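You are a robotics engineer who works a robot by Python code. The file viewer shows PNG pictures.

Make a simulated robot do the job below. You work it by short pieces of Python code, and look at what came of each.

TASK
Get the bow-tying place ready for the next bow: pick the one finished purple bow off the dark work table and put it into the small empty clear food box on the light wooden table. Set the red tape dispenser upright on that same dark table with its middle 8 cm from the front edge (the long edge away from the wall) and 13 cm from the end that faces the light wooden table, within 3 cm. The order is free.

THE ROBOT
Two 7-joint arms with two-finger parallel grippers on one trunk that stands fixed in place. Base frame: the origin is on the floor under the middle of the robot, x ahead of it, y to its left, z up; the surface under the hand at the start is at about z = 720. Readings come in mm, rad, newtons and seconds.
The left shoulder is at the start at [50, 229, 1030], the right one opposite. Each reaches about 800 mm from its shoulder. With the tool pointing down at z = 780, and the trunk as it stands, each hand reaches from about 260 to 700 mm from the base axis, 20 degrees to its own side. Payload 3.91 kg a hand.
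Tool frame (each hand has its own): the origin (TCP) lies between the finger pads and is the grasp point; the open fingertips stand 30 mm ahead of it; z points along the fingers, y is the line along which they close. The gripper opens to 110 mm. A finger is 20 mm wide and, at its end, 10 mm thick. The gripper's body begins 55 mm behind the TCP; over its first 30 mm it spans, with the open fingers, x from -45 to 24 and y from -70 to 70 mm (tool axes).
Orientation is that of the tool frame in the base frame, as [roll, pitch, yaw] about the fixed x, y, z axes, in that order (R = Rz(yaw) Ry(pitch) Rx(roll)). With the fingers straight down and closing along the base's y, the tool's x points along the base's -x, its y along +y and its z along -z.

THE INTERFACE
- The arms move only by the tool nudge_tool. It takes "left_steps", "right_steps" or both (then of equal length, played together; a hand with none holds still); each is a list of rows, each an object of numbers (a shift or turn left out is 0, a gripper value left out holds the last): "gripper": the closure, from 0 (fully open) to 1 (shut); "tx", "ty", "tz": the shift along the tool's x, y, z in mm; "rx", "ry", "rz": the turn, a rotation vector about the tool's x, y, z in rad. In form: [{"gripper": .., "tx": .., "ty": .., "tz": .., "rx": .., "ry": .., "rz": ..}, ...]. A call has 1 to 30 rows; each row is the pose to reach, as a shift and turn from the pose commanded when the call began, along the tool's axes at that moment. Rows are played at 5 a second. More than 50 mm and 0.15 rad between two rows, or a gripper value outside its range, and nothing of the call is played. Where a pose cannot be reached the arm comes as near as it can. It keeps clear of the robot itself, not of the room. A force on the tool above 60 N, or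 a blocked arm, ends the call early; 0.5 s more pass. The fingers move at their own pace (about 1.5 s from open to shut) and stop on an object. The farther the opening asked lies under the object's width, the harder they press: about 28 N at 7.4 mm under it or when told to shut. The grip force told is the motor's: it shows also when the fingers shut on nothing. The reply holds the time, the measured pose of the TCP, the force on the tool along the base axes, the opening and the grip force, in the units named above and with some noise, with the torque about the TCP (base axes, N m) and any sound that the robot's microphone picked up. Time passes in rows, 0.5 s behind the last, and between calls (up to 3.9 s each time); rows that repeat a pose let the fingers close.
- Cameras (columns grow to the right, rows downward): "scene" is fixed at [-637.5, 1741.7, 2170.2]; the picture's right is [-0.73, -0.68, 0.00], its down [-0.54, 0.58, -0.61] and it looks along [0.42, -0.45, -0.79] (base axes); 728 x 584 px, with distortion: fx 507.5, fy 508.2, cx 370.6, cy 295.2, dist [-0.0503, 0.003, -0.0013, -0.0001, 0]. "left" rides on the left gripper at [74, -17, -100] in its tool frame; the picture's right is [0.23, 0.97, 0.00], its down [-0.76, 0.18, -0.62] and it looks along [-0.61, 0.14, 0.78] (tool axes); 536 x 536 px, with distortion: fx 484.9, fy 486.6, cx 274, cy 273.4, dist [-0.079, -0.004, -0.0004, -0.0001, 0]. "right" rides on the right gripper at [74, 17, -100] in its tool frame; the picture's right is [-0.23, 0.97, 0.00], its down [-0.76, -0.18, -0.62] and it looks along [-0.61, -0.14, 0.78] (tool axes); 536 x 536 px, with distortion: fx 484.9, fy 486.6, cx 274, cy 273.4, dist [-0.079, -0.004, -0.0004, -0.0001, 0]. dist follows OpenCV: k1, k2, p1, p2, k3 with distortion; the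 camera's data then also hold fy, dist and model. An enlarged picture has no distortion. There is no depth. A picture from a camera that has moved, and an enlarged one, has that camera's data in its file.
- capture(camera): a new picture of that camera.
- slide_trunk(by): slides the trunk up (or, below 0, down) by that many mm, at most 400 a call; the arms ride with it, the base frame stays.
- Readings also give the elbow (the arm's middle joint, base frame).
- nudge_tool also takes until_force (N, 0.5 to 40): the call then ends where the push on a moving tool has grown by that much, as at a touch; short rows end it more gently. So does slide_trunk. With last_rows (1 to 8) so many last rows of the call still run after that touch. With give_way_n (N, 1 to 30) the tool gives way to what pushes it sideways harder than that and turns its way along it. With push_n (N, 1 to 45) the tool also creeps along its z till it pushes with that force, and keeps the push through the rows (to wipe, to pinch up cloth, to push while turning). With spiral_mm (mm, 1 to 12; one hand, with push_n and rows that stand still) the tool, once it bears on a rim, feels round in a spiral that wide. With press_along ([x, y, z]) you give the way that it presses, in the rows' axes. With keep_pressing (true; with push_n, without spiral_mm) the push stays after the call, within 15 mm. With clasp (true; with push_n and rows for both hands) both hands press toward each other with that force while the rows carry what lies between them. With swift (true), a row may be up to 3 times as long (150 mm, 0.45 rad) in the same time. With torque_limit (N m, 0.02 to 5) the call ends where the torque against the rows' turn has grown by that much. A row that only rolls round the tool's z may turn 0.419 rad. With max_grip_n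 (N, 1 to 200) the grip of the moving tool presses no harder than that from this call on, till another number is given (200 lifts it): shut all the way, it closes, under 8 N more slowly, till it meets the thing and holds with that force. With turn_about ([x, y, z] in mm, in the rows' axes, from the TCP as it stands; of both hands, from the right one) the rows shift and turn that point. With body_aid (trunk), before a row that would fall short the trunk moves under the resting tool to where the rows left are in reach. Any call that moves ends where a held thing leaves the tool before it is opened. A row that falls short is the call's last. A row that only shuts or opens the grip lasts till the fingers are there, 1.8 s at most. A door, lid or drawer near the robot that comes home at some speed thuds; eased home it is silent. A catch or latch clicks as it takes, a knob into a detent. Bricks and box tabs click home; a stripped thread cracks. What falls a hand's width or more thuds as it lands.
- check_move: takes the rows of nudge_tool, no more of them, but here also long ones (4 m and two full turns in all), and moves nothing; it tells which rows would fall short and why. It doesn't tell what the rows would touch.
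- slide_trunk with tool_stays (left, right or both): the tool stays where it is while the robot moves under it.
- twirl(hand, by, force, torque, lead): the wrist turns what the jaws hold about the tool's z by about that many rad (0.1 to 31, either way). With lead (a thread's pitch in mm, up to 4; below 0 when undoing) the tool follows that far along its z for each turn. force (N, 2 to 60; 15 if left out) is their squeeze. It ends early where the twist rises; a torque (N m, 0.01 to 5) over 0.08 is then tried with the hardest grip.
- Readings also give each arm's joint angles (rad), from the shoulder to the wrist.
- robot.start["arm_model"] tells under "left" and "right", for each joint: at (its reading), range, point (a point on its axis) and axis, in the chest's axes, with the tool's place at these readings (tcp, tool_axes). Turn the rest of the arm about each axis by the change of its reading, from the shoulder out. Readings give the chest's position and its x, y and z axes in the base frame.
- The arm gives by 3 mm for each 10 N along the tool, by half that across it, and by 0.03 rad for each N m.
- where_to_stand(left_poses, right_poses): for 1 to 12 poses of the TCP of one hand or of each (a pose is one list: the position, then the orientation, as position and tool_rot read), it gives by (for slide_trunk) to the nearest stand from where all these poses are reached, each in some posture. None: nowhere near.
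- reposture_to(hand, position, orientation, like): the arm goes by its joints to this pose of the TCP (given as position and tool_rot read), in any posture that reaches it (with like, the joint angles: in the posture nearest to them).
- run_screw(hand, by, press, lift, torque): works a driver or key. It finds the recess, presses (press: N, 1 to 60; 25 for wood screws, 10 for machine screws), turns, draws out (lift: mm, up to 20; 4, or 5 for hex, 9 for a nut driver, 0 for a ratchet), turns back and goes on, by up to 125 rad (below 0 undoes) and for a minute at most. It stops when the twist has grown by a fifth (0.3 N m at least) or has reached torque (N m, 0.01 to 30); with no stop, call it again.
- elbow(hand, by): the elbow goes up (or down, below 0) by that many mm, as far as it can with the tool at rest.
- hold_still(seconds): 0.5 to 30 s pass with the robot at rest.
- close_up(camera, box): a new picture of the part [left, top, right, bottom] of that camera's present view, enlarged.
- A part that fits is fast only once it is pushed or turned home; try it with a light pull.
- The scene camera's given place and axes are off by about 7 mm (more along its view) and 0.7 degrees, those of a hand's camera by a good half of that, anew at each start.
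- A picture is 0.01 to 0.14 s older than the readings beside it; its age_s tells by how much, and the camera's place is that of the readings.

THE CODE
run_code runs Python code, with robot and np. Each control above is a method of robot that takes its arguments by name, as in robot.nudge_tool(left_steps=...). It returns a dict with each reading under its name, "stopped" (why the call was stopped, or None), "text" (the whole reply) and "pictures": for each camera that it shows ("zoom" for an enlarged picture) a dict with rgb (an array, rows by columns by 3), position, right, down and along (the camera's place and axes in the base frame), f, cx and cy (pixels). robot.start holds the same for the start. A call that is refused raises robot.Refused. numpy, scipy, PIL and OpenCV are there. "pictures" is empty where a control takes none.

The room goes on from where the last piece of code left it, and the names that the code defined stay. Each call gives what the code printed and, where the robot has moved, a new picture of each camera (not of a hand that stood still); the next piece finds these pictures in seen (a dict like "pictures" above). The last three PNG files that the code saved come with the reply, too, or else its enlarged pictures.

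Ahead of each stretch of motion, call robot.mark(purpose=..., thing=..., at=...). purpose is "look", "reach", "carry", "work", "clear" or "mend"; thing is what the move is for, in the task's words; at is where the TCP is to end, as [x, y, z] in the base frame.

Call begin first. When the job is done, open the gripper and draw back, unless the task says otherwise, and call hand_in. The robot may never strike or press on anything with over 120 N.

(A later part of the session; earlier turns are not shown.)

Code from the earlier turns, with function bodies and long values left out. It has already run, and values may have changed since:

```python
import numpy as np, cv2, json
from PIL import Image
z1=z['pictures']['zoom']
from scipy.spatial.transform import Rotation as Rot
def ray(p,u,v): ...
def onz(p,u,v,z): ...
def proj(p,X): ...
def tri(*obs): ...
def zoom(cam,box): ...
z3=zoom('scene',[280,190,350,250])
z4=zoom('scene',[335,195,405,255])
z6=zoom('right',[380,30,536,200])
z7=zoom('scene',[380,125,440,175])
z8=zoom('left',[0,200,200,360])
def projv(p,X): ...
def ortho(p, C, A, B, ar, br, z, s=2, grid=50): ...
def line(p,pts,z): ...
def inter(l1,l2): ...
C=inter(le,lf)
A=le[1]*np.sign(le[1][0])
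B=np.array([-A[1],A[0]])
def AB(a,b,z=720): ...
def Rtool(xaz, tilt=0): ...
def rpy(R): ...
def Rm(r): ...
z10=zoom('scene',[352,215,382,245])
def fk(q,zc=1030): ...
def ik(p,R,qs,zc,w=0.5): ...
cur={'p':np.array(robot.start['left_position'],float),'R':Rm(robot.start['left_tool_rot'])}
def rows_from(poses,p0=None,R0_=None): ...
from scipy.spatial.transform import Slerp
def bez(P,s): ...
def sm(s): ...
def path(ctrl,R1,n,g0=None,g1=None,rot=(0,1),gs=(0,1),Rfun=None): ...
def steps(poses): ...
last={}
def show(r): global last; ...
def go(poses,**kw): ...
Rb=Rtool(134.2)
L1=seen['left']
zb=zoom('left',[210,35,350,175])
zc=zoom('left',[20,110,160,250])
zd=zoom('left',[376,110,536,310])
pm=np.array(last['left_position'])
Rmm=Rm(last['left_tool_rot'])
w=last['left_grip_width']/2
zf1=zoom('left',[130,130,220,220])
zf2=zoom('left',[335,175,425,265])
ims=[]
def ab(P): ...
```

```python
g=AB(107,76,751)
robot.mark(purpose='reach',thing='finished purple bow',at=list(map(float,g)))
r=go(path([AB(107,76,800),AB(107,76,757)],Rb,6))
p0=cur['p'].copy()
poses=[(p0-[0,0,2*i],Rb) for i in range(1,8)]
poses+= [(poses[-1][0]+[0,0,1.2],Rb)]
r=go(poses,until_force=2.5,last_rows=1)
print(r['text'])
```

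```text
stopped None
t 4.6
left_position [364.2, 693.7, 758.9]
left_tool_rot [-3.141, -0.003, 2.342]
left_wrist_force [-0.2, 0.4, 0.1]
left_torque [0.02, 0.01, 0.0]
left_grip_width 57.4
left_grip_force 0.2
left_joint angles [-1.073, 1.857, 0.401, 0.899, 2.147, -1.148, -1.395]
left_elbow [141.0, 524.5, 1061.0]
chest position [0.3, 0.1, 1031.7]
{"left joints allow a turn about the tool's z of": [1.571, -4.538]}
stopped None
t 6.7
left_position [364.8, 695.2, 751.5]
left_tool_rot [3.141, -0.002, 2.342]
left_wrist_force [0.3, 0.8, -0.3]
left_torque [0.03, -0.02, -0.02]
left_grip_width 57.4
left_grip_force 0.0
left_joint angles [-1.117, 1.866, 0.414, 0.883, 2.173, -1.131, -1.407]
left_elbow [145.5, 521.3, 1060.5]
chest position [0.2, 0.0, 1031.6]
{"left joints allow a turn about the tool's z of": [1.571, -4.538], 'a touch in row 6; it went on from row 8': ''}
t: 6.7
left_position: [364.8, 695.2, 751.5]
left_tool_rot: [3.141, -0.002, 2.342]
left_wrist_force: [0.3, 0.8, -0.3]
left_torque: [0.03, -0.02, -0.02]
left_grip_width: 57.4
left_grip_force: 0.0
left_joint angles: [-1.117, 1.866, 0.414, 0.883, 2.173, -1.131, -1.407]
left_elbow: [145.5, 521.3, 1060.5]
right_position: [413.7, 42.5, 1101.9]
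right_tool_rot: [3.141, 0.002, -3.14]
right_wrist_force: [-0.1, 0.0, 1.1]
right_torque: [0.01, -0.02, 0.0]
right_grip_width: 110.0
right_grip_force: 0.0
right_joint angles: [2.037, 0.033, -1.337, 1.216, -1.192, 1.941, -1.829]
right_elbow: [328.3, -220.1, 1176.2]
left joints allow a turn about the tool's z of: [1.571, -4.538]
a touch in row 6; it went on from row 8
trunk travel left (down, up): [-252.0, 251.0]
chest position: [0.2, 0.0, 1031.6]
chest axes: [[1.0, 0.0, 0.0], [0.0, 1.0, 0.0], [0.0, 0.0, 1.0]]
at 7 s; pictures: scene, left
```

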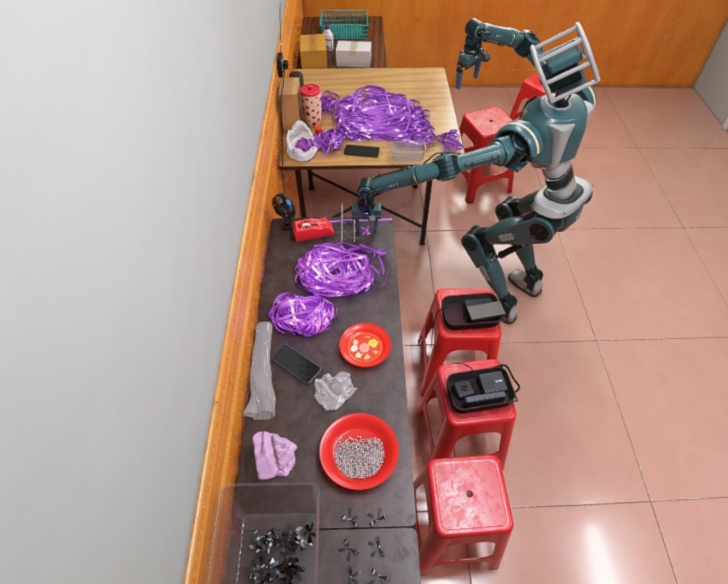

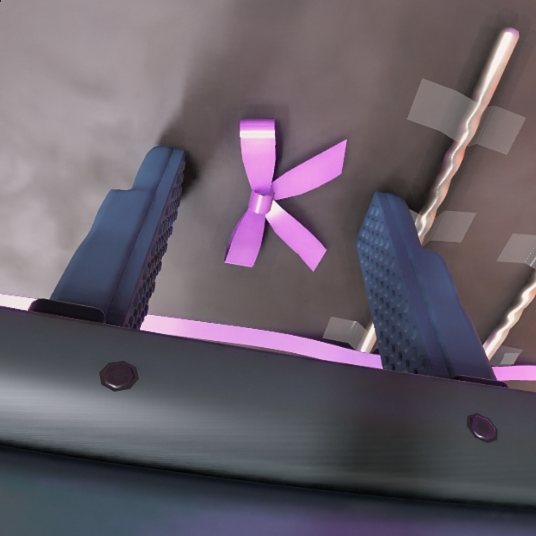

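```python
L2=seen['left']
robot.mark(purpose='reach',thing='finished purple bow',at=list(map(float,cur['p'])))
r=go([(cur['p'].copy(),cur['R'],1.0)],max_grip_n=10)
zz=zoom('left',[170,90,390,310])
```

```text
stopped None
t 9.6
left_position [364.6, 695.2, 751.5]
left_tool_rot [3.141, -0.002, 2.342]
left_wrist_force [-0.7, -0.9, 0.1]
left_torque [0.0, 0.02, -0.03]
left_grip_width 24.3
left_grip_force 6.8
left_joint angles [-1.115, 1.866, 0.412, 0.885, 2.171, -1.133, -1.405]
left_elbow [145.5, 521.3, 1060.5]
chest position [0.2, 0.0, 1031.6]
{'left_mean force': [0.05, 0.12, 0.18], 'right_mean force': [-0.01, 0.01, -0.02], "left joints allow a turn about the tool's z of": [1.571, -4.538]}
at 10 s; pictures: scene, left, 057_zoom.png
```

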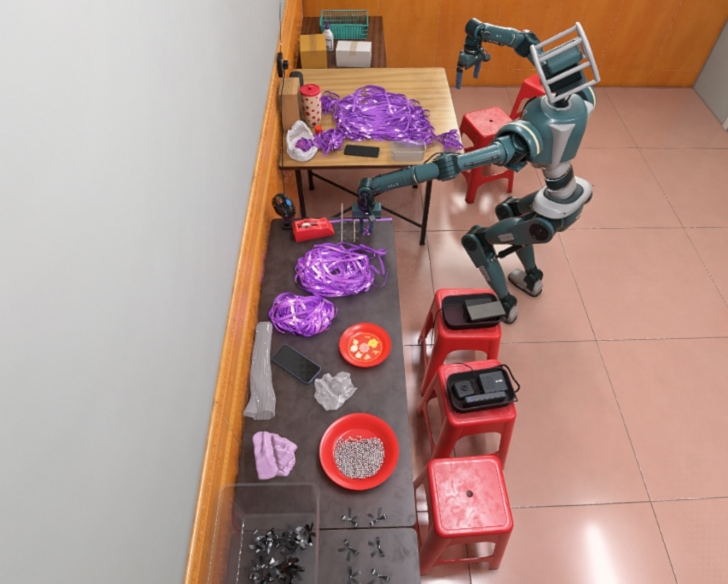

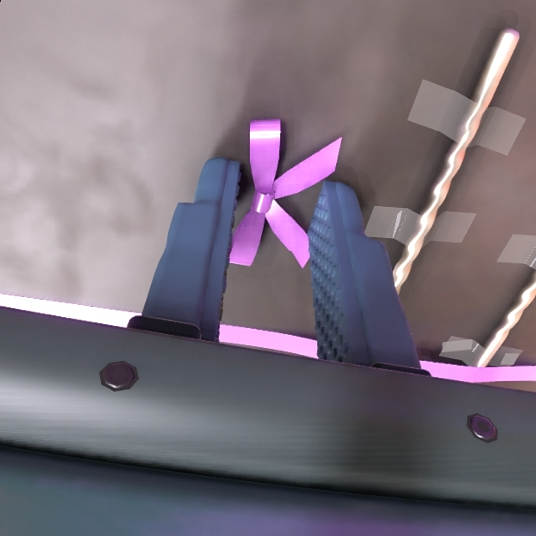

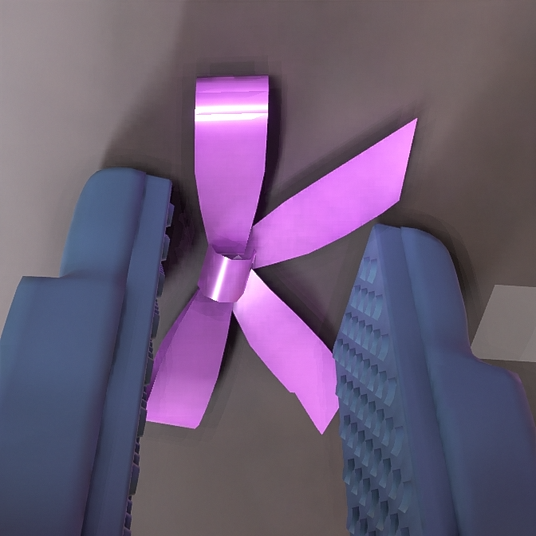

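```python
print([onz(z6,u_,v_,775) for u_,v_ in ((295,128),(110,355),(185,215),(450,215),(220,460))])
print([onz(z7,u_,v_,775) for u_,v_ in ((538,307),(526,189),(343,318),(340,178),(135,255),(548,250))])
over=np.array([558,212,870.])
poses=path([cur['p']+[0,0,170],cur['p']+[20,-60,170],over+[-10,60,70],over],Rb,22)
print(steps(poses),robot.check_move(left_steps=rows_from(poses))['text'])
print(np.array([e[0] for e in poses]))
robot.mark(purpose='carry',thing='finished purple bow',at=list(map(float,over)))
r=go(poses)
```

```text
[array([491.7, 198.8, 775. ]), array([548. , 144.2, 775. ]), array([509.4, 167.9, 775. ]), array([527. , 243.7, 775. ]), array([592.7, 177.4, 775. ])]
[array([472.3, 199.1, 775. ]), array([523.6, 143.9, 775. ]), array([523. , 255.8, 775. ]), array([581.9, 188.6, 775. ]), array([608., 281., 775.]), array([492.4, 168.5, 775. ])]
(np.float64(42.707806991755724), 0.00014271078720526971) left hand would fall short: row 20, 21, 22 (row 20: joint 1, 2 at its end (1 is at the shoulder); short by 6.0 mm and 0.0 rad; another posture of the arm reaches the last pose; with body_aid the robot looks for a place from which the rows are in reach)
[[364.8 695.2 755.3]
 [364.9 695.  766.1]
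 [365.2 694.2 783.3]
 [366.2 691.5 806. ]
 [368.9 684.3 832.7]
 [375.1 668.7 859.9]
 [385.7 643.  881.9]
 [399.3 610.3 896.9]
 [414.5 574.  906.5]
 [430.6 535.7 912.4]
 [447.1 496.4 915.7]
 [463.6 457.1 917. ]
 [479.8 418.3 916.6]
 [495.3 380.8 914.8]
 [509.8 345.3 911.7]
 [522.9 312.5 907.4]
 [534.4 283.1 901.8]
 [543.8 257.8 895. ]
 [550.9 237.4 887.4]
 [555.4 222.9 879.4]
 [557.5 214.6 872.7]
 [558.  212.  870. ]]
stopped None
t 14.3
left_position [549.1, 225.3, 882.2]
left_tool_rot [3.14, 0.0, 2.336]
left_wrist_force [0.2, 0.1, -0.4]
left_torque [-0.01, 0.0, 0.03]
left_grip_width 17.4
left_grip_force 8.5
left_joint angles [-1.147, 2.569, 0.997, 1.353, 1.997, -1.342, -0.178]
left_elbow [299.7, 381.1, 1133.7]
chest position [1.2, -0.3, 1031.0]
{'left hand out of reach, approached as far as the arm can': 'row 20 (row 20: joint 1, 2 at its end (1 is at the shoulder); short by 4.0 mm and 0.0 rad)', "left joints allow a turn about the tool's z of": [2.793, -3.142]}
at 14 s; pictures: scene, left
```

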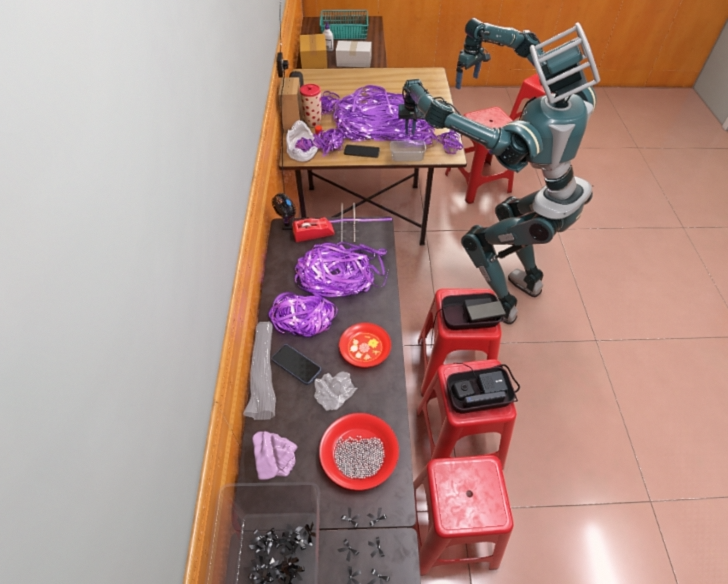

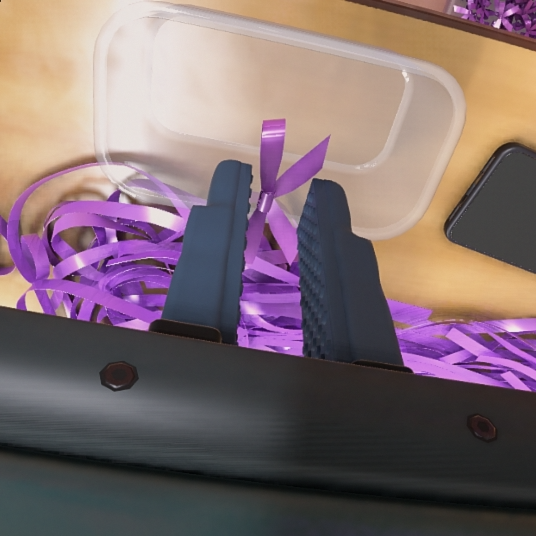

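```python
cur['p']=np.array(last['left_position'],float);cur['R']=Rm(last['left_tool_rot'])
L3=seen['left']
for zz in (765,775,785):
    pts=dict(near=(300,33),left=(96,100),right=(452,160),far1=(160,205),far2=(370,238))
    print(zz,{k:ab(onz(L3,*v,zz)) for k,v in pts.items()})
print('bottom',{k:ab(onz(L3,*v,722)) for k,v in dict(left=(155,75),right=(405,110),far=(200,142),far2=(345,167)).items()})
print('tcp',ab(cur['p']))
print('right cam',[ab(onz(z6,u_,v_,775)) for u_,v_ in ((295,128),(110,355),(185,215),(450,215),(220,460))])
print('phone',tri((L3,447,232),(z8,177,235)))
im=ortho(L3,C,A,B,(-220,30),(-490,-310),775,s=4,grid=20)
Image.fromarray(im).save('top.png')
```

```text
765 {'near': array([ -81.9, -359.7]), 'left': array([-165.9, -407.2]), 'right': array([   5.9, -398.9]), 'far1': array([-132.3, -456.7]), 'far2': array([ -18.2, -452.2])}
775 {'near': array([ -82.8, -357.8]), 'left': array([-163.1, -403.1]), 'right': array([   0.9, -395.2]), 'far1': array([-130.9, -450.3]), 'far2': array([ -22.1, -446. ])}
785 {'near': array([ -83.8, -355.8]), 'left': array([-160.2, -399. ]), 'right': array([  -4. , -391.4]), 'far1': array([-129.6, -443.9]), 'far2': array([ -25.9, -439.9])}
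bottom {'left': array([-147.5, -404.8]), 'right': array([ -11.4, -393.3]), 'far': array([-119. , -437.2]), 'far2': array([ -33.3, -433.9])}
tcp [ -86.3 -390.2]
right cam [array([-145.9, -369.1]), array([-143.6, -447.5]), array([-154.8, -403.6]), array([ -89.3, -361.6]), array([ -88.5, -455. ])]
phone (array([704.1, 265.7, 710. ]), [0.1, 0.1])
at 14 s; pictures: top.png
```

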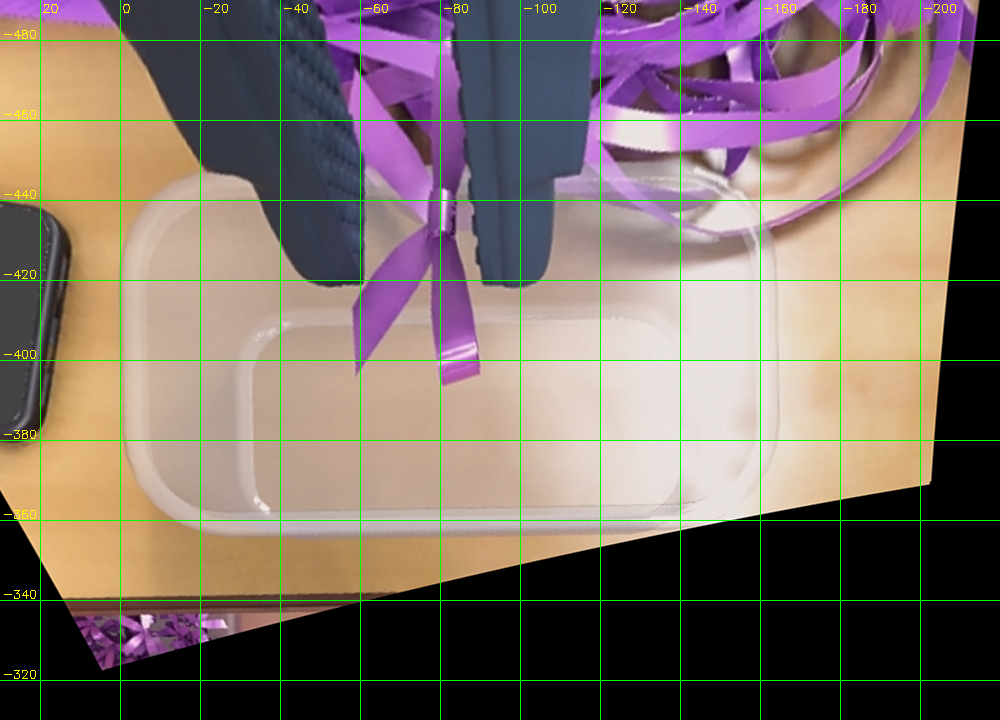

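```python
B3=np.r_[B,0];A3=np.r_[A,0]
Wp=cur['p']-190*cur['R'][:,2]
R1=Rtool(134.2,-3.8)
p1=Wp+np.array([-1,1,1.])+190*R1[:,2]
print(p1,ab(p1),ab(p1+30*R1[:,2]))
poses=path([p1],R1,3)
chk=robot.check_move(left_steps=rows_from(poses))['text'];print(chk)
if chk.startswith('every'):
    robot.mark(purpose='carry',thing='finished purple bow',at=[float(p1[0]),float(p1[1]),758.])
    r=go(poses)
    dz=758-r['left_position'][2]
    r=robot.slide_trunk(by=float(dz));show(r)
    cur['p']=np.array(r['left_position'],float);cur['R']=Rm(r['left_tool_rot'])
```

```text
[556.7 217.1 883.6] [ -86.6 -401.4] [ -86.6 -403.4]
every row is in reach
stopped None
t 15.4
left_position [558.7, 217.8, 883.8]
left_tool_rot [3.142, 0.073, 2.343]
left_wrist_force [-0.4, 0.7, 0.6]
left_torque [-0.05, 0.01, -0.02]
left_grip_width 17.4
left_grip_force 8.1
left_joint angles [-1.154, 2.559, 1.014, 1.354, 1.998, -1.283, -0.171]
left_elbow [299.1, 383.6, 1130.8]
chest position [1.1, -0.3, 1031.0]
{"left joints allow a turn about the tool's z of": [2.793, -3.142]}
stopped None
t 17.7
left_position [558.0, 216.8, 758.5]
left_tool_rot [-3.14, 0.072, 2.346]
left_wrist_force [-1.3, 0.3, -0.5]
left_torque [0.0, 0.02, -0.03]
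left_grip_width 17.2
left_grip_force 8.4
left_joint angles [-1.159, 2.559, 1.018, 1.353, 1.993, -1.285, -0.171]
left_elbow [298.7, 384.4, 1003.5]
chest position [0.1, -0.7, 907.1]
at 18 s; pictures: scene, right, left
```

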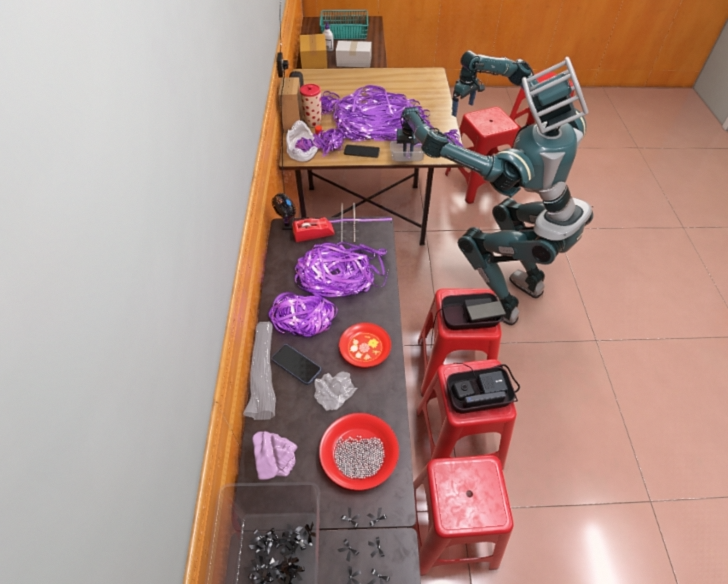

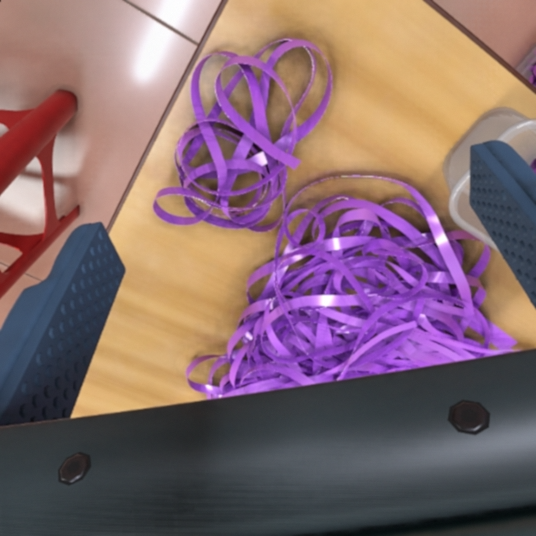

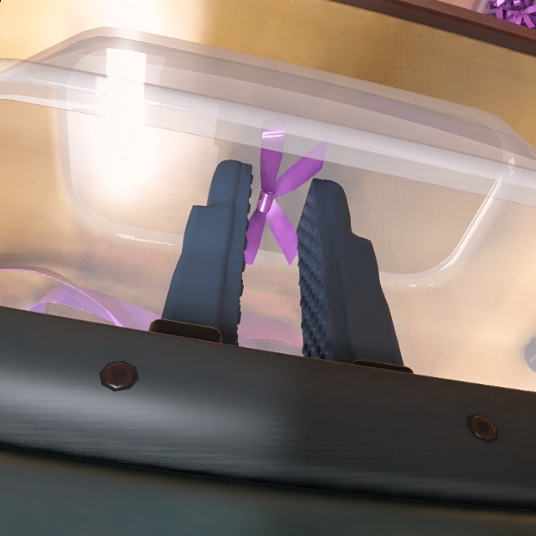

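```python
P1=onz(z3,181,504,720);P2=onz(z3,551,433,720)
U=(P1-P2);Ld=np.linalg.norm(U);U/=Ld;N=np.array([U[1],-U[0],0])
print(Ld,np.degrees(np.arctan2(U[1],U[0])),ab(P1),ab(P2),ab(P1+10*N))
Dc=(P1+P2)/2+32.5*N;print(Dc,ab(Dc))
def dl(P): d=P-Dc;return np.array([d@U,d@N,d[2]])
for n,(pn,pf) in dict(tower=((500,366),(458,267)),hump=((372,347),(330,279)),rear=((197,372),(168,306)),humpout=((357,374),(330,279)),rearout=((190,402),(160,306)),front=((522,340),(490,296)),tabs=((470,340),(452,285))).items():
    zs=np.arange(725,820,0.5);e=[abs(dl((onz(z3,*pn,zq)+onz(z3,*pf,zq))/2)[1]) for zq in zs];zq=zs[np.argmin(e)]
    print(n,dl(onz(z3,*pn,zq)),dl(onz(z3,*pf,zq)))
def onside(u_,v_,off):
    o,d=ray(z3,u_,v_);t=((Dc+off*N-o)@N)/(d@N);return dl(o+t*d)
for off in (-32.5,-30):
    print(off,[onside(u_,v_,off) for u_,v_ in ((190,403),(357,375),(428,380),(500,368),(547,412),(176,470))])
zf=zoom('scene',[268,188,340,248])
```

```text
153.9337078159071 58.198358525203446 [386.7 136.7] [237.3  99.5] [389.1 127. ]
[507.5 850.2 720. ] [319.8  86.5]
tower [-58.7 -30.2  41. ] [-54.2  30.4  41. ]
hump [ -9.1 -21.3  56. ] [-0.3 21.5 56. ]
rear [ 61.4 -20.   59. ] [66.1 20.  59. ]
humpout [ -1.1 -28.2  49.5] [-1.1 28.3 49.5]
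rearout [ 66.6 -28.8  52. ] [68.8 28.2 52. ]
front [-71.1 -14.4  37.5] [-63.9  14.   37.5]
tabs [-49.6 -16.5  45. ] [-49.1  16.6  45. ]
-32.5 [array([ 66.9, -32.5,  55.2]), array([ -0.6, -32.5,  53.2]), array([-28.7, -32.5,  43.1]), array([-58.3, -32.5,  42.2]), array([-76. , -32.5,  12.4]), array([ 76.7, -32.5,  19.7])]
-30 [array([ 66.7, -30. ,  52.7]), array([ -0.8, -30. ,  50.8]), array([-29.1, -30. ,  40.6]), array([-58.7, -30. ,  39.7]), array([-76.4, -30. ,   9.9]), array([ 76.5, -30. ,  17.2])]
at 18 s; pictures: 066_zoom.png
```

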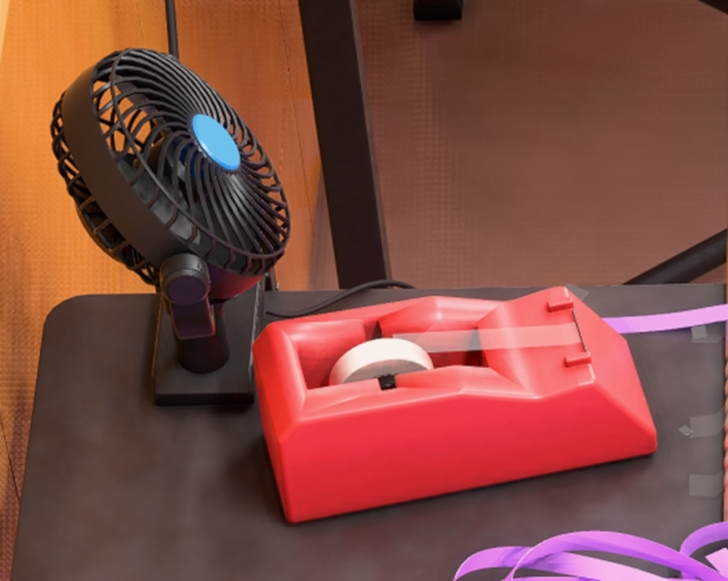

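```python
AZ=58.5;TH=62
U=np.array([np.cos(np.radians(AZ)),np.sin(np.radians(AZ)),0]);N=np.array([U[1],-U[0],0])
Rg=Rtool(AZ,TH);pg=Dc-12*U+[0,0,38]
Rp=Rtool(44.2,TH);pp=AB(77-12,118,758)
for dzt in (0,-40,-60,-80,-100,-120):
    up=np.array([0,0,-dzt])
    poses=[(cur['p']+[-5,5,120],cur['R']),(np.array([480,450,930.]),Rtool(105,20)),(np.array([460,680,900.]),Rtool(70,52)),(pg-60*Rg[:,2]+[0,0,80],Rg),(pg-60*Rg[:,2]+up,Rg),(pg+up,Rg),(pg+up+[0,0,50]-20*U,Rg),(pp+up+[0,0,50],Rp),(pp+up,Rp),(pp+up-80*Rp[:,2],Rp)]
    print(dzt,robot.check_move(left_steps=rows_from(poses))['text'])
np.set_printoptions(precision=2,suppress=True)
q=np.array(last['left_joint angles'])
zc=827;up=np.array([0,0,80])
poses=[(cur['p']+[-5,5,120],cur['R']),(np.array([480,450,930.]),Rtool(105,20)),(np.array([460,680,900.]),Rtool(70,52)),(pg-60*Rg[:,2]+[0,0,80],Rg),(pg+up,Rg),(pg+up+[0,0,50]-20*U,Rg),(pp+up+[0,0,50],Rp),(pp+up,Rp),(pp+up-80*Rp[:,2],Rp)]
pa,Ra=cur['p'],cur['R']
for pb,Rb_ in poses:
    sl=Slerp([0,1],Rot.from_matrix([Ra,Rb_]))
    for s in np.linspace(0.1,1,10):
        q,e,er=ik(pa+(pb-pa)*s,sl(s).as_matrix(),q,907)
    print(pb,q,round(e,1),round(er,3),fk(q,907)[2][3]);pa,Ra=pb,Rb_
```

```text
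0 left hand would fall short: row 6 (row 6: joint 1 at its end (1 is at the shoulder); short by 7.0 mm and 0.0 rad; another posture of the arm reaches the last pose; with body_aid the robot looks for a place from which the rows are in reach)
-40 every row is in reach
-60 every row is in reach
-80 every row is in reach
-100 every row is in reach
-120 every row is in reach
[553.  221.8 878.5] [-1.03  2.57  1.16  1.24  2.04 -1.56 -0.21] 0.0 0.0 [ 285.02  382.39 1040.15]
[480. 450. 930.] [-0.8   2.27  0.99  1.27  1.69 -1.92 -1.1 ] 0.0 0.0 [ 210.54  455.12 1046.95]
[460. 680. 900.] [-0.6   1.81  0.73  1.43  0.9  -1.41 -1.89] 0.0 0.0 [112.   526.6  970.85]
[473.59 794.78 866.17] [-0.74  1.77  0.68  1.09  0.87 -0.81 -2.11] 0.0 0.0 [110.87 530.5  950.38]
[501.27 839.95 838.  ] [-1.14  1.99  0.74  0.62  1.3  -0.53 -2.29] 0.0 0.0 [181.91 506.79 950.8 ]
[490.82 822.89 888.  ] [-0.89  1.92  0.71  0.8   1.13 -0.69 -2.28] 0.0 0.0 [151.3  515.86 969.75]
[303.   694.98 888.  ] [-0.57  1.    1.33  1.93  0.8  -1.32 -2.77] 0.0 0.0 [-28.04 500.28 777.37]
[303.   694.98 838.  ] [-0.59  0.89  1.24  1.96  0.74 -1.21 -2.76] 0.0 0.0 [-43.8  482.58 754.07]
[252.36 645.73 875.56] [-0.62  0.81  1.45  2.19  0.83 -1.42 -2.77] 0.0 0.0 [-62.93 468.16 744.1 ]
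at 18 s; pictures: scene
```

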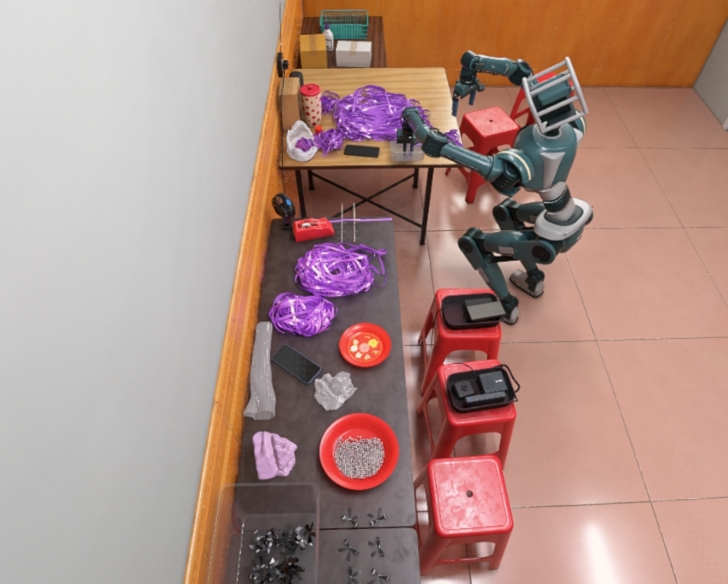

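```python
p0=cur['p'].copy();R0c=cur['R'].copy()
top=p0+[-8,12,95]
poses=[(p0,R0c,0.5),(p0,R0c,0.5)]+path([p0+[-1,1,60],top],R0c,6,0.5,0.5)
chk=robot.check_move(left_steps=rows_from(poses))['text'];print(chk,steps(poses))
if chk.startswith('every'):
    robot.mark(purpose='clear',thing='finished purple bow',at=list(map(float,top)))
    r=go([(p0,R0c,0.5)])
    r=go(poses[2:])
```

```text
every row is in reach (np.float64(23.22937211509869), 1.7347212872604375e-18)
stopped None
t 18.7
left_position [558.1, 216.8, 758.5]
left_tool_rot [3.141, 0.072, 2.345]
left_wrist_force [0.9, 0.4, 0.3]
left_torque [0.03, 0.02, 0.02]
left_grip_width 55.1
left_grip_force 0.1
left_joint angles [-1.159, 2.559, 1.019, 1.353, 1.993, -1.285, -0.171]
left_elbow [299.7, 387.6, 1003.4]
chest position [0.1, -0.7, 907.1]
{'left_mean force': [0.25, -0.14, 0.05], 'right_mean force': [-0.16, -0.3, -0.21], "left joints allow a turn about the tool's z of": [2.793, -3.142]}
stopped None
t 20.3
left_position [550.7, 229.9, 853.3]
left_tool_rot [-3.141, 0.074, 2.345]
left_wrist_force [-0.9, 0.3, 0.4]
left_torque [0.0, 0.04, 0.02]
left_grip_width 55.1
left_grip_force 0.1
left_joint angles [-1.002, 2.548, 1.058, 1.304, 2.077, -1.473, -0.218]
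left_elbow [280.9, 387.8, 1042.6]
chest position [0.0, -0.7, 907.1]
{"left joints allow a turn about the tool's z of": [2.793, -3.142]}
at 20 s; pictures: scene, left
```

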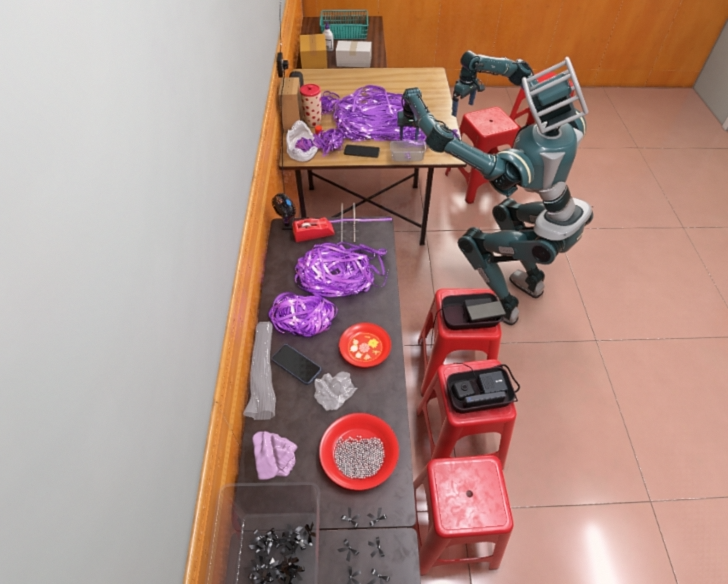

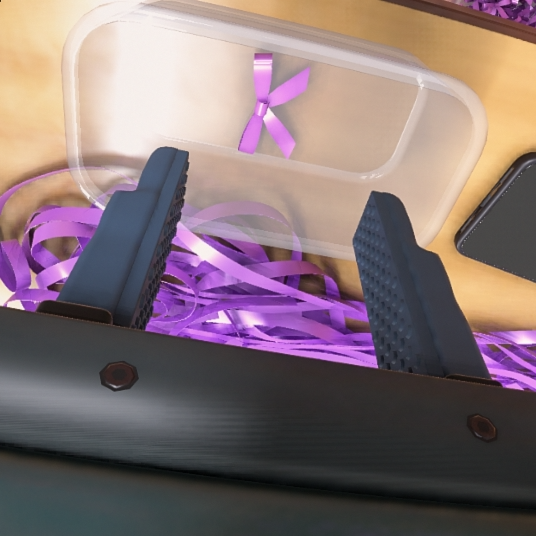

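```python
L4=seen['left']
preD=pg-45*Rg[:,2]+[0,0,72]
poses=path([np.array([500,380,900.]),preD-[60,190,-40],preD],Rg,22,0.5,0.18,gs=(0.3,0.8),Rfun=lambda s:Rtool(134.4+(AZ-134.4)*s,-4.2+(TH+4.2)*s))
up=np.array([0,0,72])
rest=[(pg+up,Rg),(pg+up+[0,0,50]-20*U,Rg),(pp+up+[0,0,50],Rp),(pp+up,Rp),(pp+up-80*Rp[:,2],Rp)]
chk=robot.check_move(left_steps=rows_from(poses+rest))['text'];print(chk,steps(poses),preD)
if chk.startswith('every'):
    robot.mark(purpose='reach',thing='red tape dispenser',at=list(map(float,preD)))
    r=go(poses)
```

```text
every row is in reach (np.float64(40.513722938635894), 0.11950140249126247) [480.51 806.07 851.13]
stopped None
t 25.2
left_position [480.8, 807.3, 852.2]
left_tool_rot [-3.135, -1.08, 1.014]
left_wrist_force [0.0, 1.3, 0.5]
left_torque [0.01, 0.02, 0.0]
left_grip_width 90.2
left_grip_force 0.2
left_joint angles [-0.771, 1.847, 0.55, 0.995, 0.976, -0.698, -2.073]
left_elbow [129.8, 526.1, 963.8]
chest position [0.1, -0.7, 906.6]
{"left joints allow a turn about the tool's z of": [1.047, -5.061]}
at 25 s; pictures: scene, left
```

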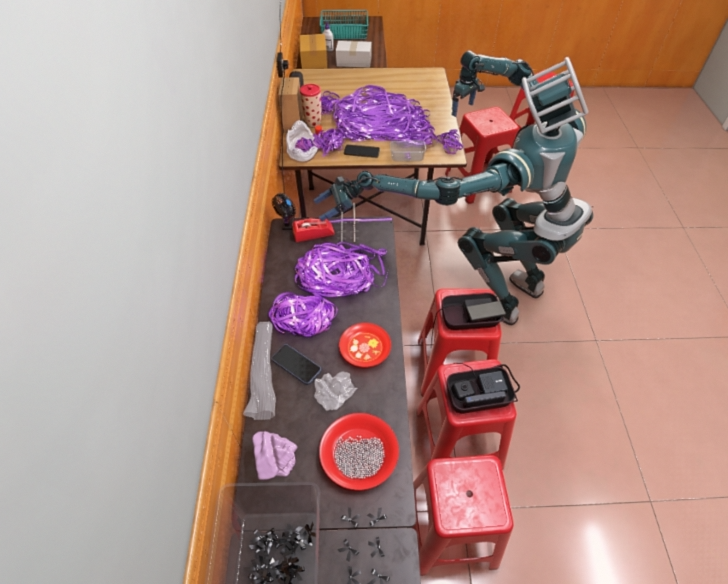

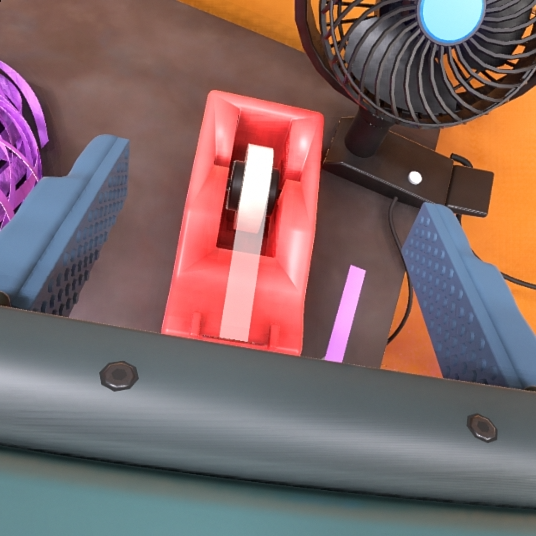

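```python
L5=seen['left']
ze=zoom('left',[110,75,400,365])
zs_=zoom('scene',[285,160,385,250])
for n,(a_,b_) in dict(rearNear=((209,93),(190,402)),rearFar=((323,114),(158,308)),towerNear=((163,331),(500,367)),towerFar=((301,354),(458,267))).items():
    X,e=tri((L5,*a_),(z3,*b_));print(n,dl(X),e)
X,e=tri((L5,452,8),(z3,108,122));print('fan hub',X,ab(X),dl(X),e)
im=ortho(L5,Dc,U,-N,(-100,160),(-120,120),768,s=4,grid=20)
Image.fromarray(im).save('top.png');Image.fromarray(ze['rgb']).save('ze.png');Image.fromarray(zs_['rgb']).save('zs.png')
```

```text
rearNear [ 68.13 -31.42  57.03] [1.9, 1.9]
rearFar [71.07 26.49 56.26] [2.6, 2.6]
towerNear [-53.73 -31.21  44.05] [4.9, 4.9]
towerFar [-51.89  28.83  44.18] [2.6, 2.6]
fan hub [597.78 883.46 848.09] [407.7   47.44] [ 75.53  59.55 128.09] [2.0, 2.0]
at 25 s; pictures: top.png, ze.png, zs.png
```

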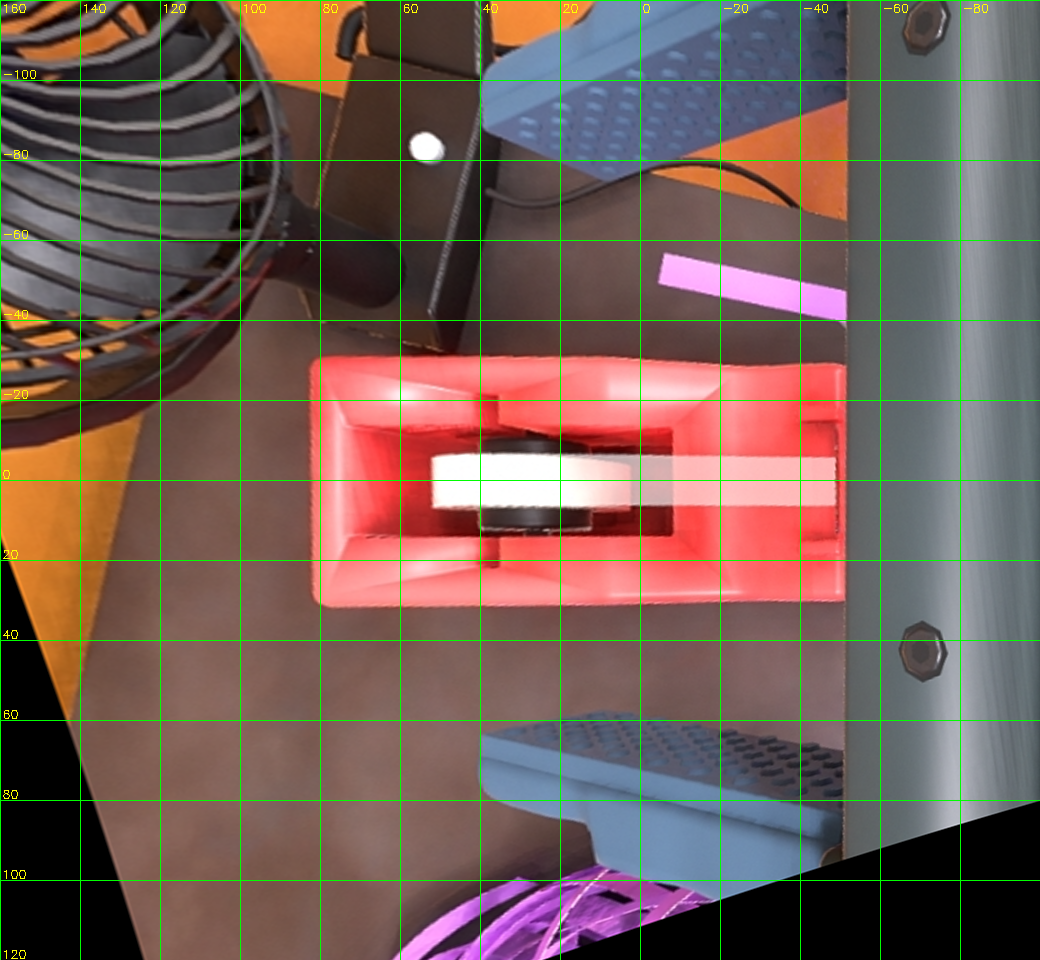

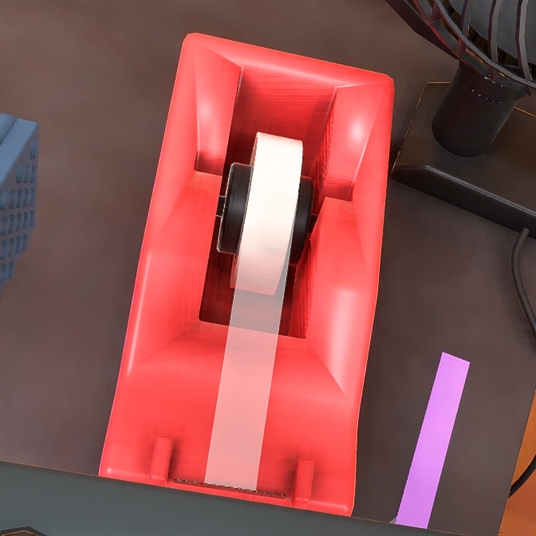

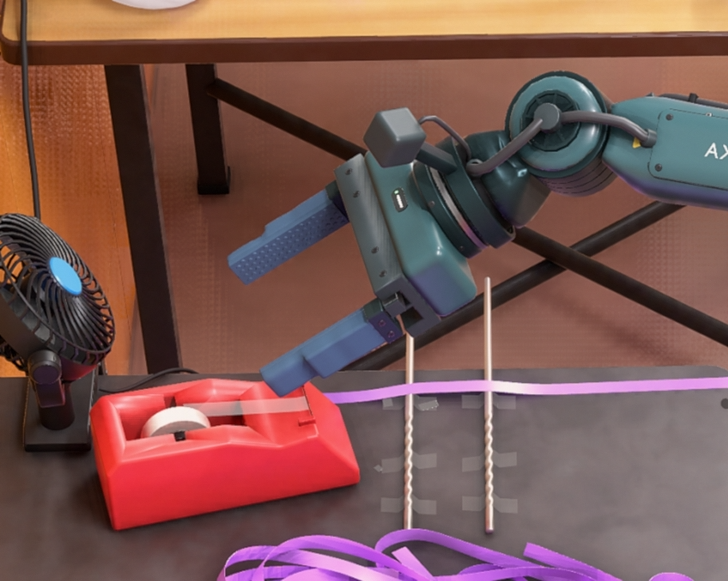

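```python
pg2=pg-1.0*N
robot.mark(purpose='reach',thing='red tape dispenser',at=list(map(float,pg2)))
r=robot.slide_trunk(by=-72.);show(r)
cur['p']=np.array(r['left_position'],float);cur['R']=Rm(r['left_tool_rot'])
poses=path([pg2],Rg,5)
chk=robot.check_move(left_steps=rows_from(poses))['text'];print(chk)
if chk.startswith('every') and r['stopped'] is None:
    r=go(poses)
    zs_=zoom('scene',[280,185,380,265])
```

```text
stopped None
t 26.6
left_position [481.9, 805.3, 781.4]
left_tool_rot [-3.137, -1.08, 1.016]
left_wrist_force [-0.4, -1.2, -0.7]
left_torque [-0.01, -0.02, -0.01]
left_grip_width 90.2
left_grip_force 0.0
left_joint angles [-0.768, 1.845, 0.555, 0.998, 0.974, -0.703, -2.077]
left_elbow [124.5, 528.0, 887.3]
chest position [0.5, -0.2, 833.4]
every row is in reach
stopped None
t 28.1
left_position [500.5, 840.5, 755.2]
left_tool_rot [3.138, -1.087, 1.024]
left_wrist_force [-0.5, -0.1, -0.4]
left_torque [-0.03, 0.01, 0.0]
left_grip_width 90.2
left_grip_force 0.0
left_joint angles [-1.124, 2.004, 0.616, 0.63, 1.346, -0.485, -2.243]
left_elbow [186.0, 511.3, 881.6]
chest position [0.5, -0.2, 833.4]
{"left joints allow a turn about the tool's z of": [0.698, -5.236]}
at 28 s; pictures: scene, right, left, 086_zoom.png
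```

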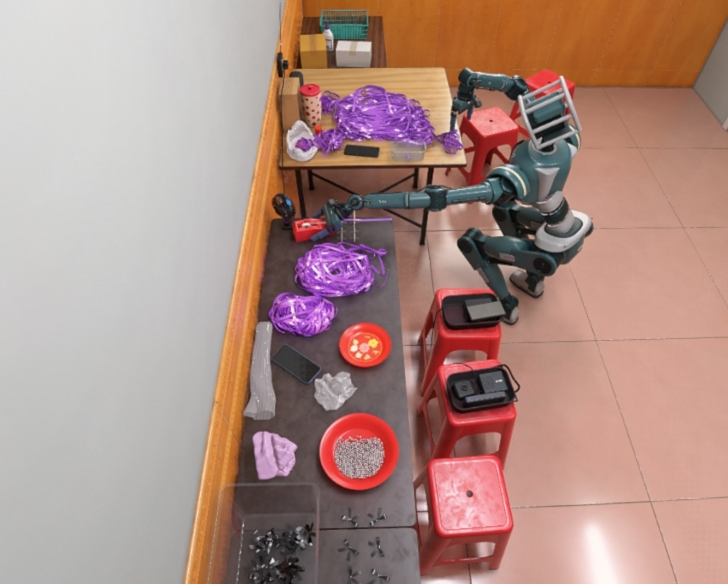

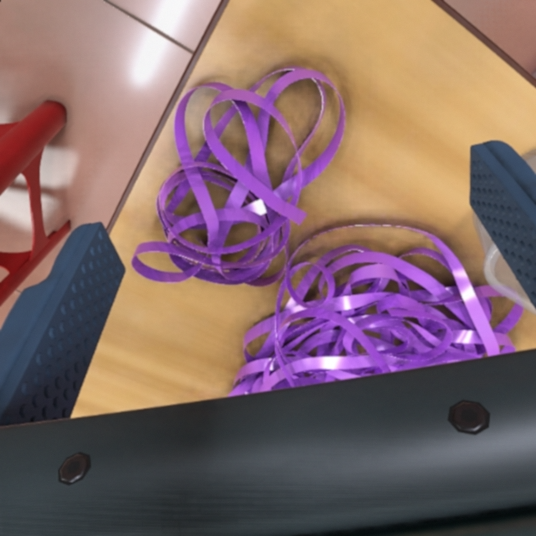

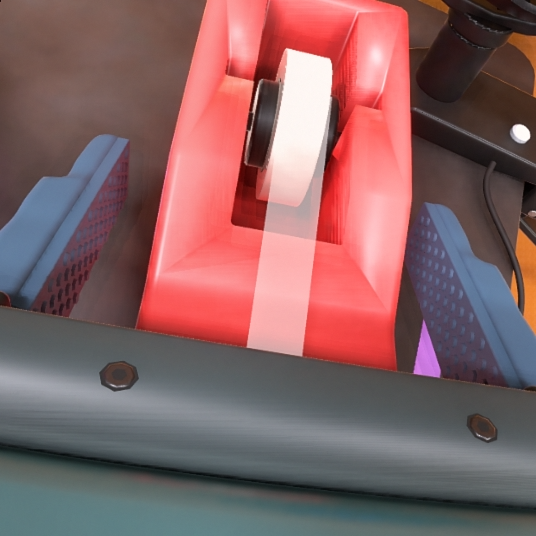

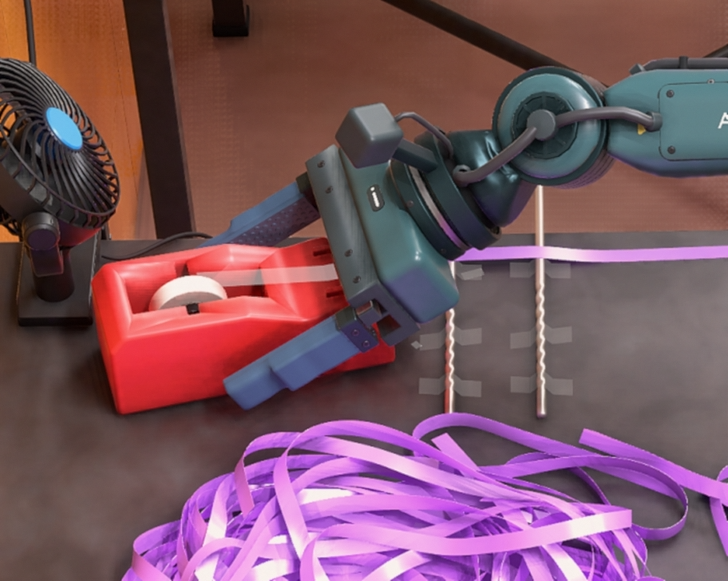

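```python
L6=seen['left']
robot.mark(purpose='reach',thing='red tape dispenser',at=list(map(float,cur['p'])))
r=go([(cur['p'].copy(),cur['R'],1.0)],max_grip_n=200)
pgm=np.array(r['left_position']);Rgm=Rm(r['left_tool_rot'])
```

```text
stopped None
t 29.3
left_position [501.0, 840.7, 756.6]
left_tool_rot [3.14, -1.087, 1.022]
left_wrist_force [-2.3, -2.5, 3.9]
left_torque [-0.21, 0.29, 0.0]
left_grip_width 59.8
left_grip_force 27.6
left_joint angles [-1.122, 2.004, 0.616, 0.63, 1.347, -0.487, -2.244]
left_elbow [186.0, 511.3, 881.6]
chest position [0.4, -0.3, 833.4]
{'left_mean force': [-0.12, 0.79, 1.46], 'right_mean force': [-0.07, -0.06, -0.07], "left joints allow a turn about the tool's z of": [0.698, -5.236]}
at 29 s; pictures: scene, left
```

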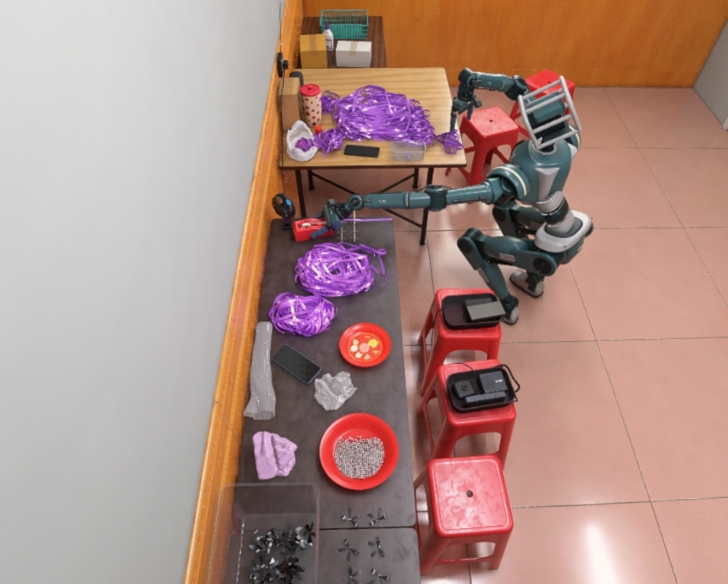

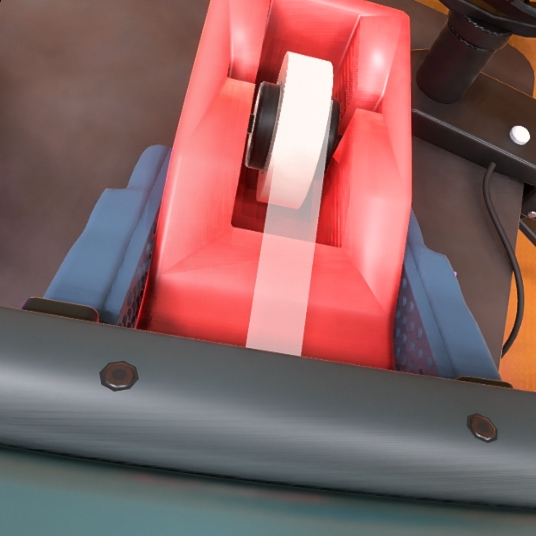

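```python
L7=seen['left']
off=(Dc-pgm)@U;print('offset',off,(Dc-pgm)@N)
AZ2=44.3
Rp=Rtool(AZ2,TH)
pp=AB(74-off,118,cur['p'][2])
hover=pp+[0,0,24]
p0=cur['p'].copy()
poses=path([p0+[0,0,30],p0-25*U+[0,0,52],hover+70*A3+[0,0,30],hover+10*A3+[0,0,14],hover],Rp,16,rot=(0.2,0.95))
for e in poses: print(dl(e[0])-dl(p0),ab(e[0]))
chk=robot.check_move(left_steps=rows_from(poses+[(pp,Rp),(pp-80*Rp[:,2],Rp)]))['text'];print(chk,steps(poses))
if chk.startswith('every'):
    robot.mark(purpose='carry',thing='red tape dispenser',at=list(map(float,pp)))
    r=go(poses)
    zh=zoom('scene',[325,190,415,265])
```

```text
offset 11.499326548505225 0.6268444144909032
[-0.11 -0.01  3.04] [307.84  84.53]
[-1.97 -0.34 11.38] [305.95  84.39]
[-9.58 -2.61 21.94] [298.02  84.71]
[-23.56  -7.79  30.6 ] [283.19  86.29]
[-41.62 -15.19  36.74] [263.86  89.01]
[-62.26 -24.07  40.92] [241.67  92.52]
[-84.51 -33.86  43.52] [217.7   96.53]
[-107.55  -44.07   44.77] [192.85 100.75]
[-130.65  -54.25   44.83] [167.96 104.92]
[-153.06  -63.96   43.79] [143.84 108.81]
[-174.05  -72.79   41.76] [121.33 112.19]
[-192.85  -80.35   38.8 ] [101.24 114.88]
[-208.66  -86.28   35.02] [ 84.46 116.74]
[-220.58  -90.33   30.62] [ 71.91 117.72]
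[-227.62  -92.4    26.21] [ 64.57 117.99]
[-229.63  -92.92   24.  ] [ 62.5 118. ]
every row is in reach (np.float64(25.238497888756957), 0.030830433213678034)
stopped stopped in row 12 (left hand): the held thing left the tool; the commanded pose is now the measured one
t 32.0
left_position [370.5, 745.4, 801.5]
left_tool_rot [3.13, -1.086, 0.888]
left_wrist_force [-0.4, -0.9, 0.8]
left_torque [-0.01, -0.02, -0.05]
left_grip_width 0.0
left_grip_force 22.3
left_joint angles [-0.302, 1.164, 0.949, 1.637, 0.621, -1.204, -2.651]
left_elbow [28.8, 519.6, 729.1]
chest position [0.4, -0.2, 833.4]
{"left joints allow a turn about the tool's z of": [0.524, -6.283], 'stopped in row 12 (left hand)': 'the held thing left the tool; the commanded pose is now the measured one'}
at 32 s; pictures: scene, left, 092_zoom.png
```

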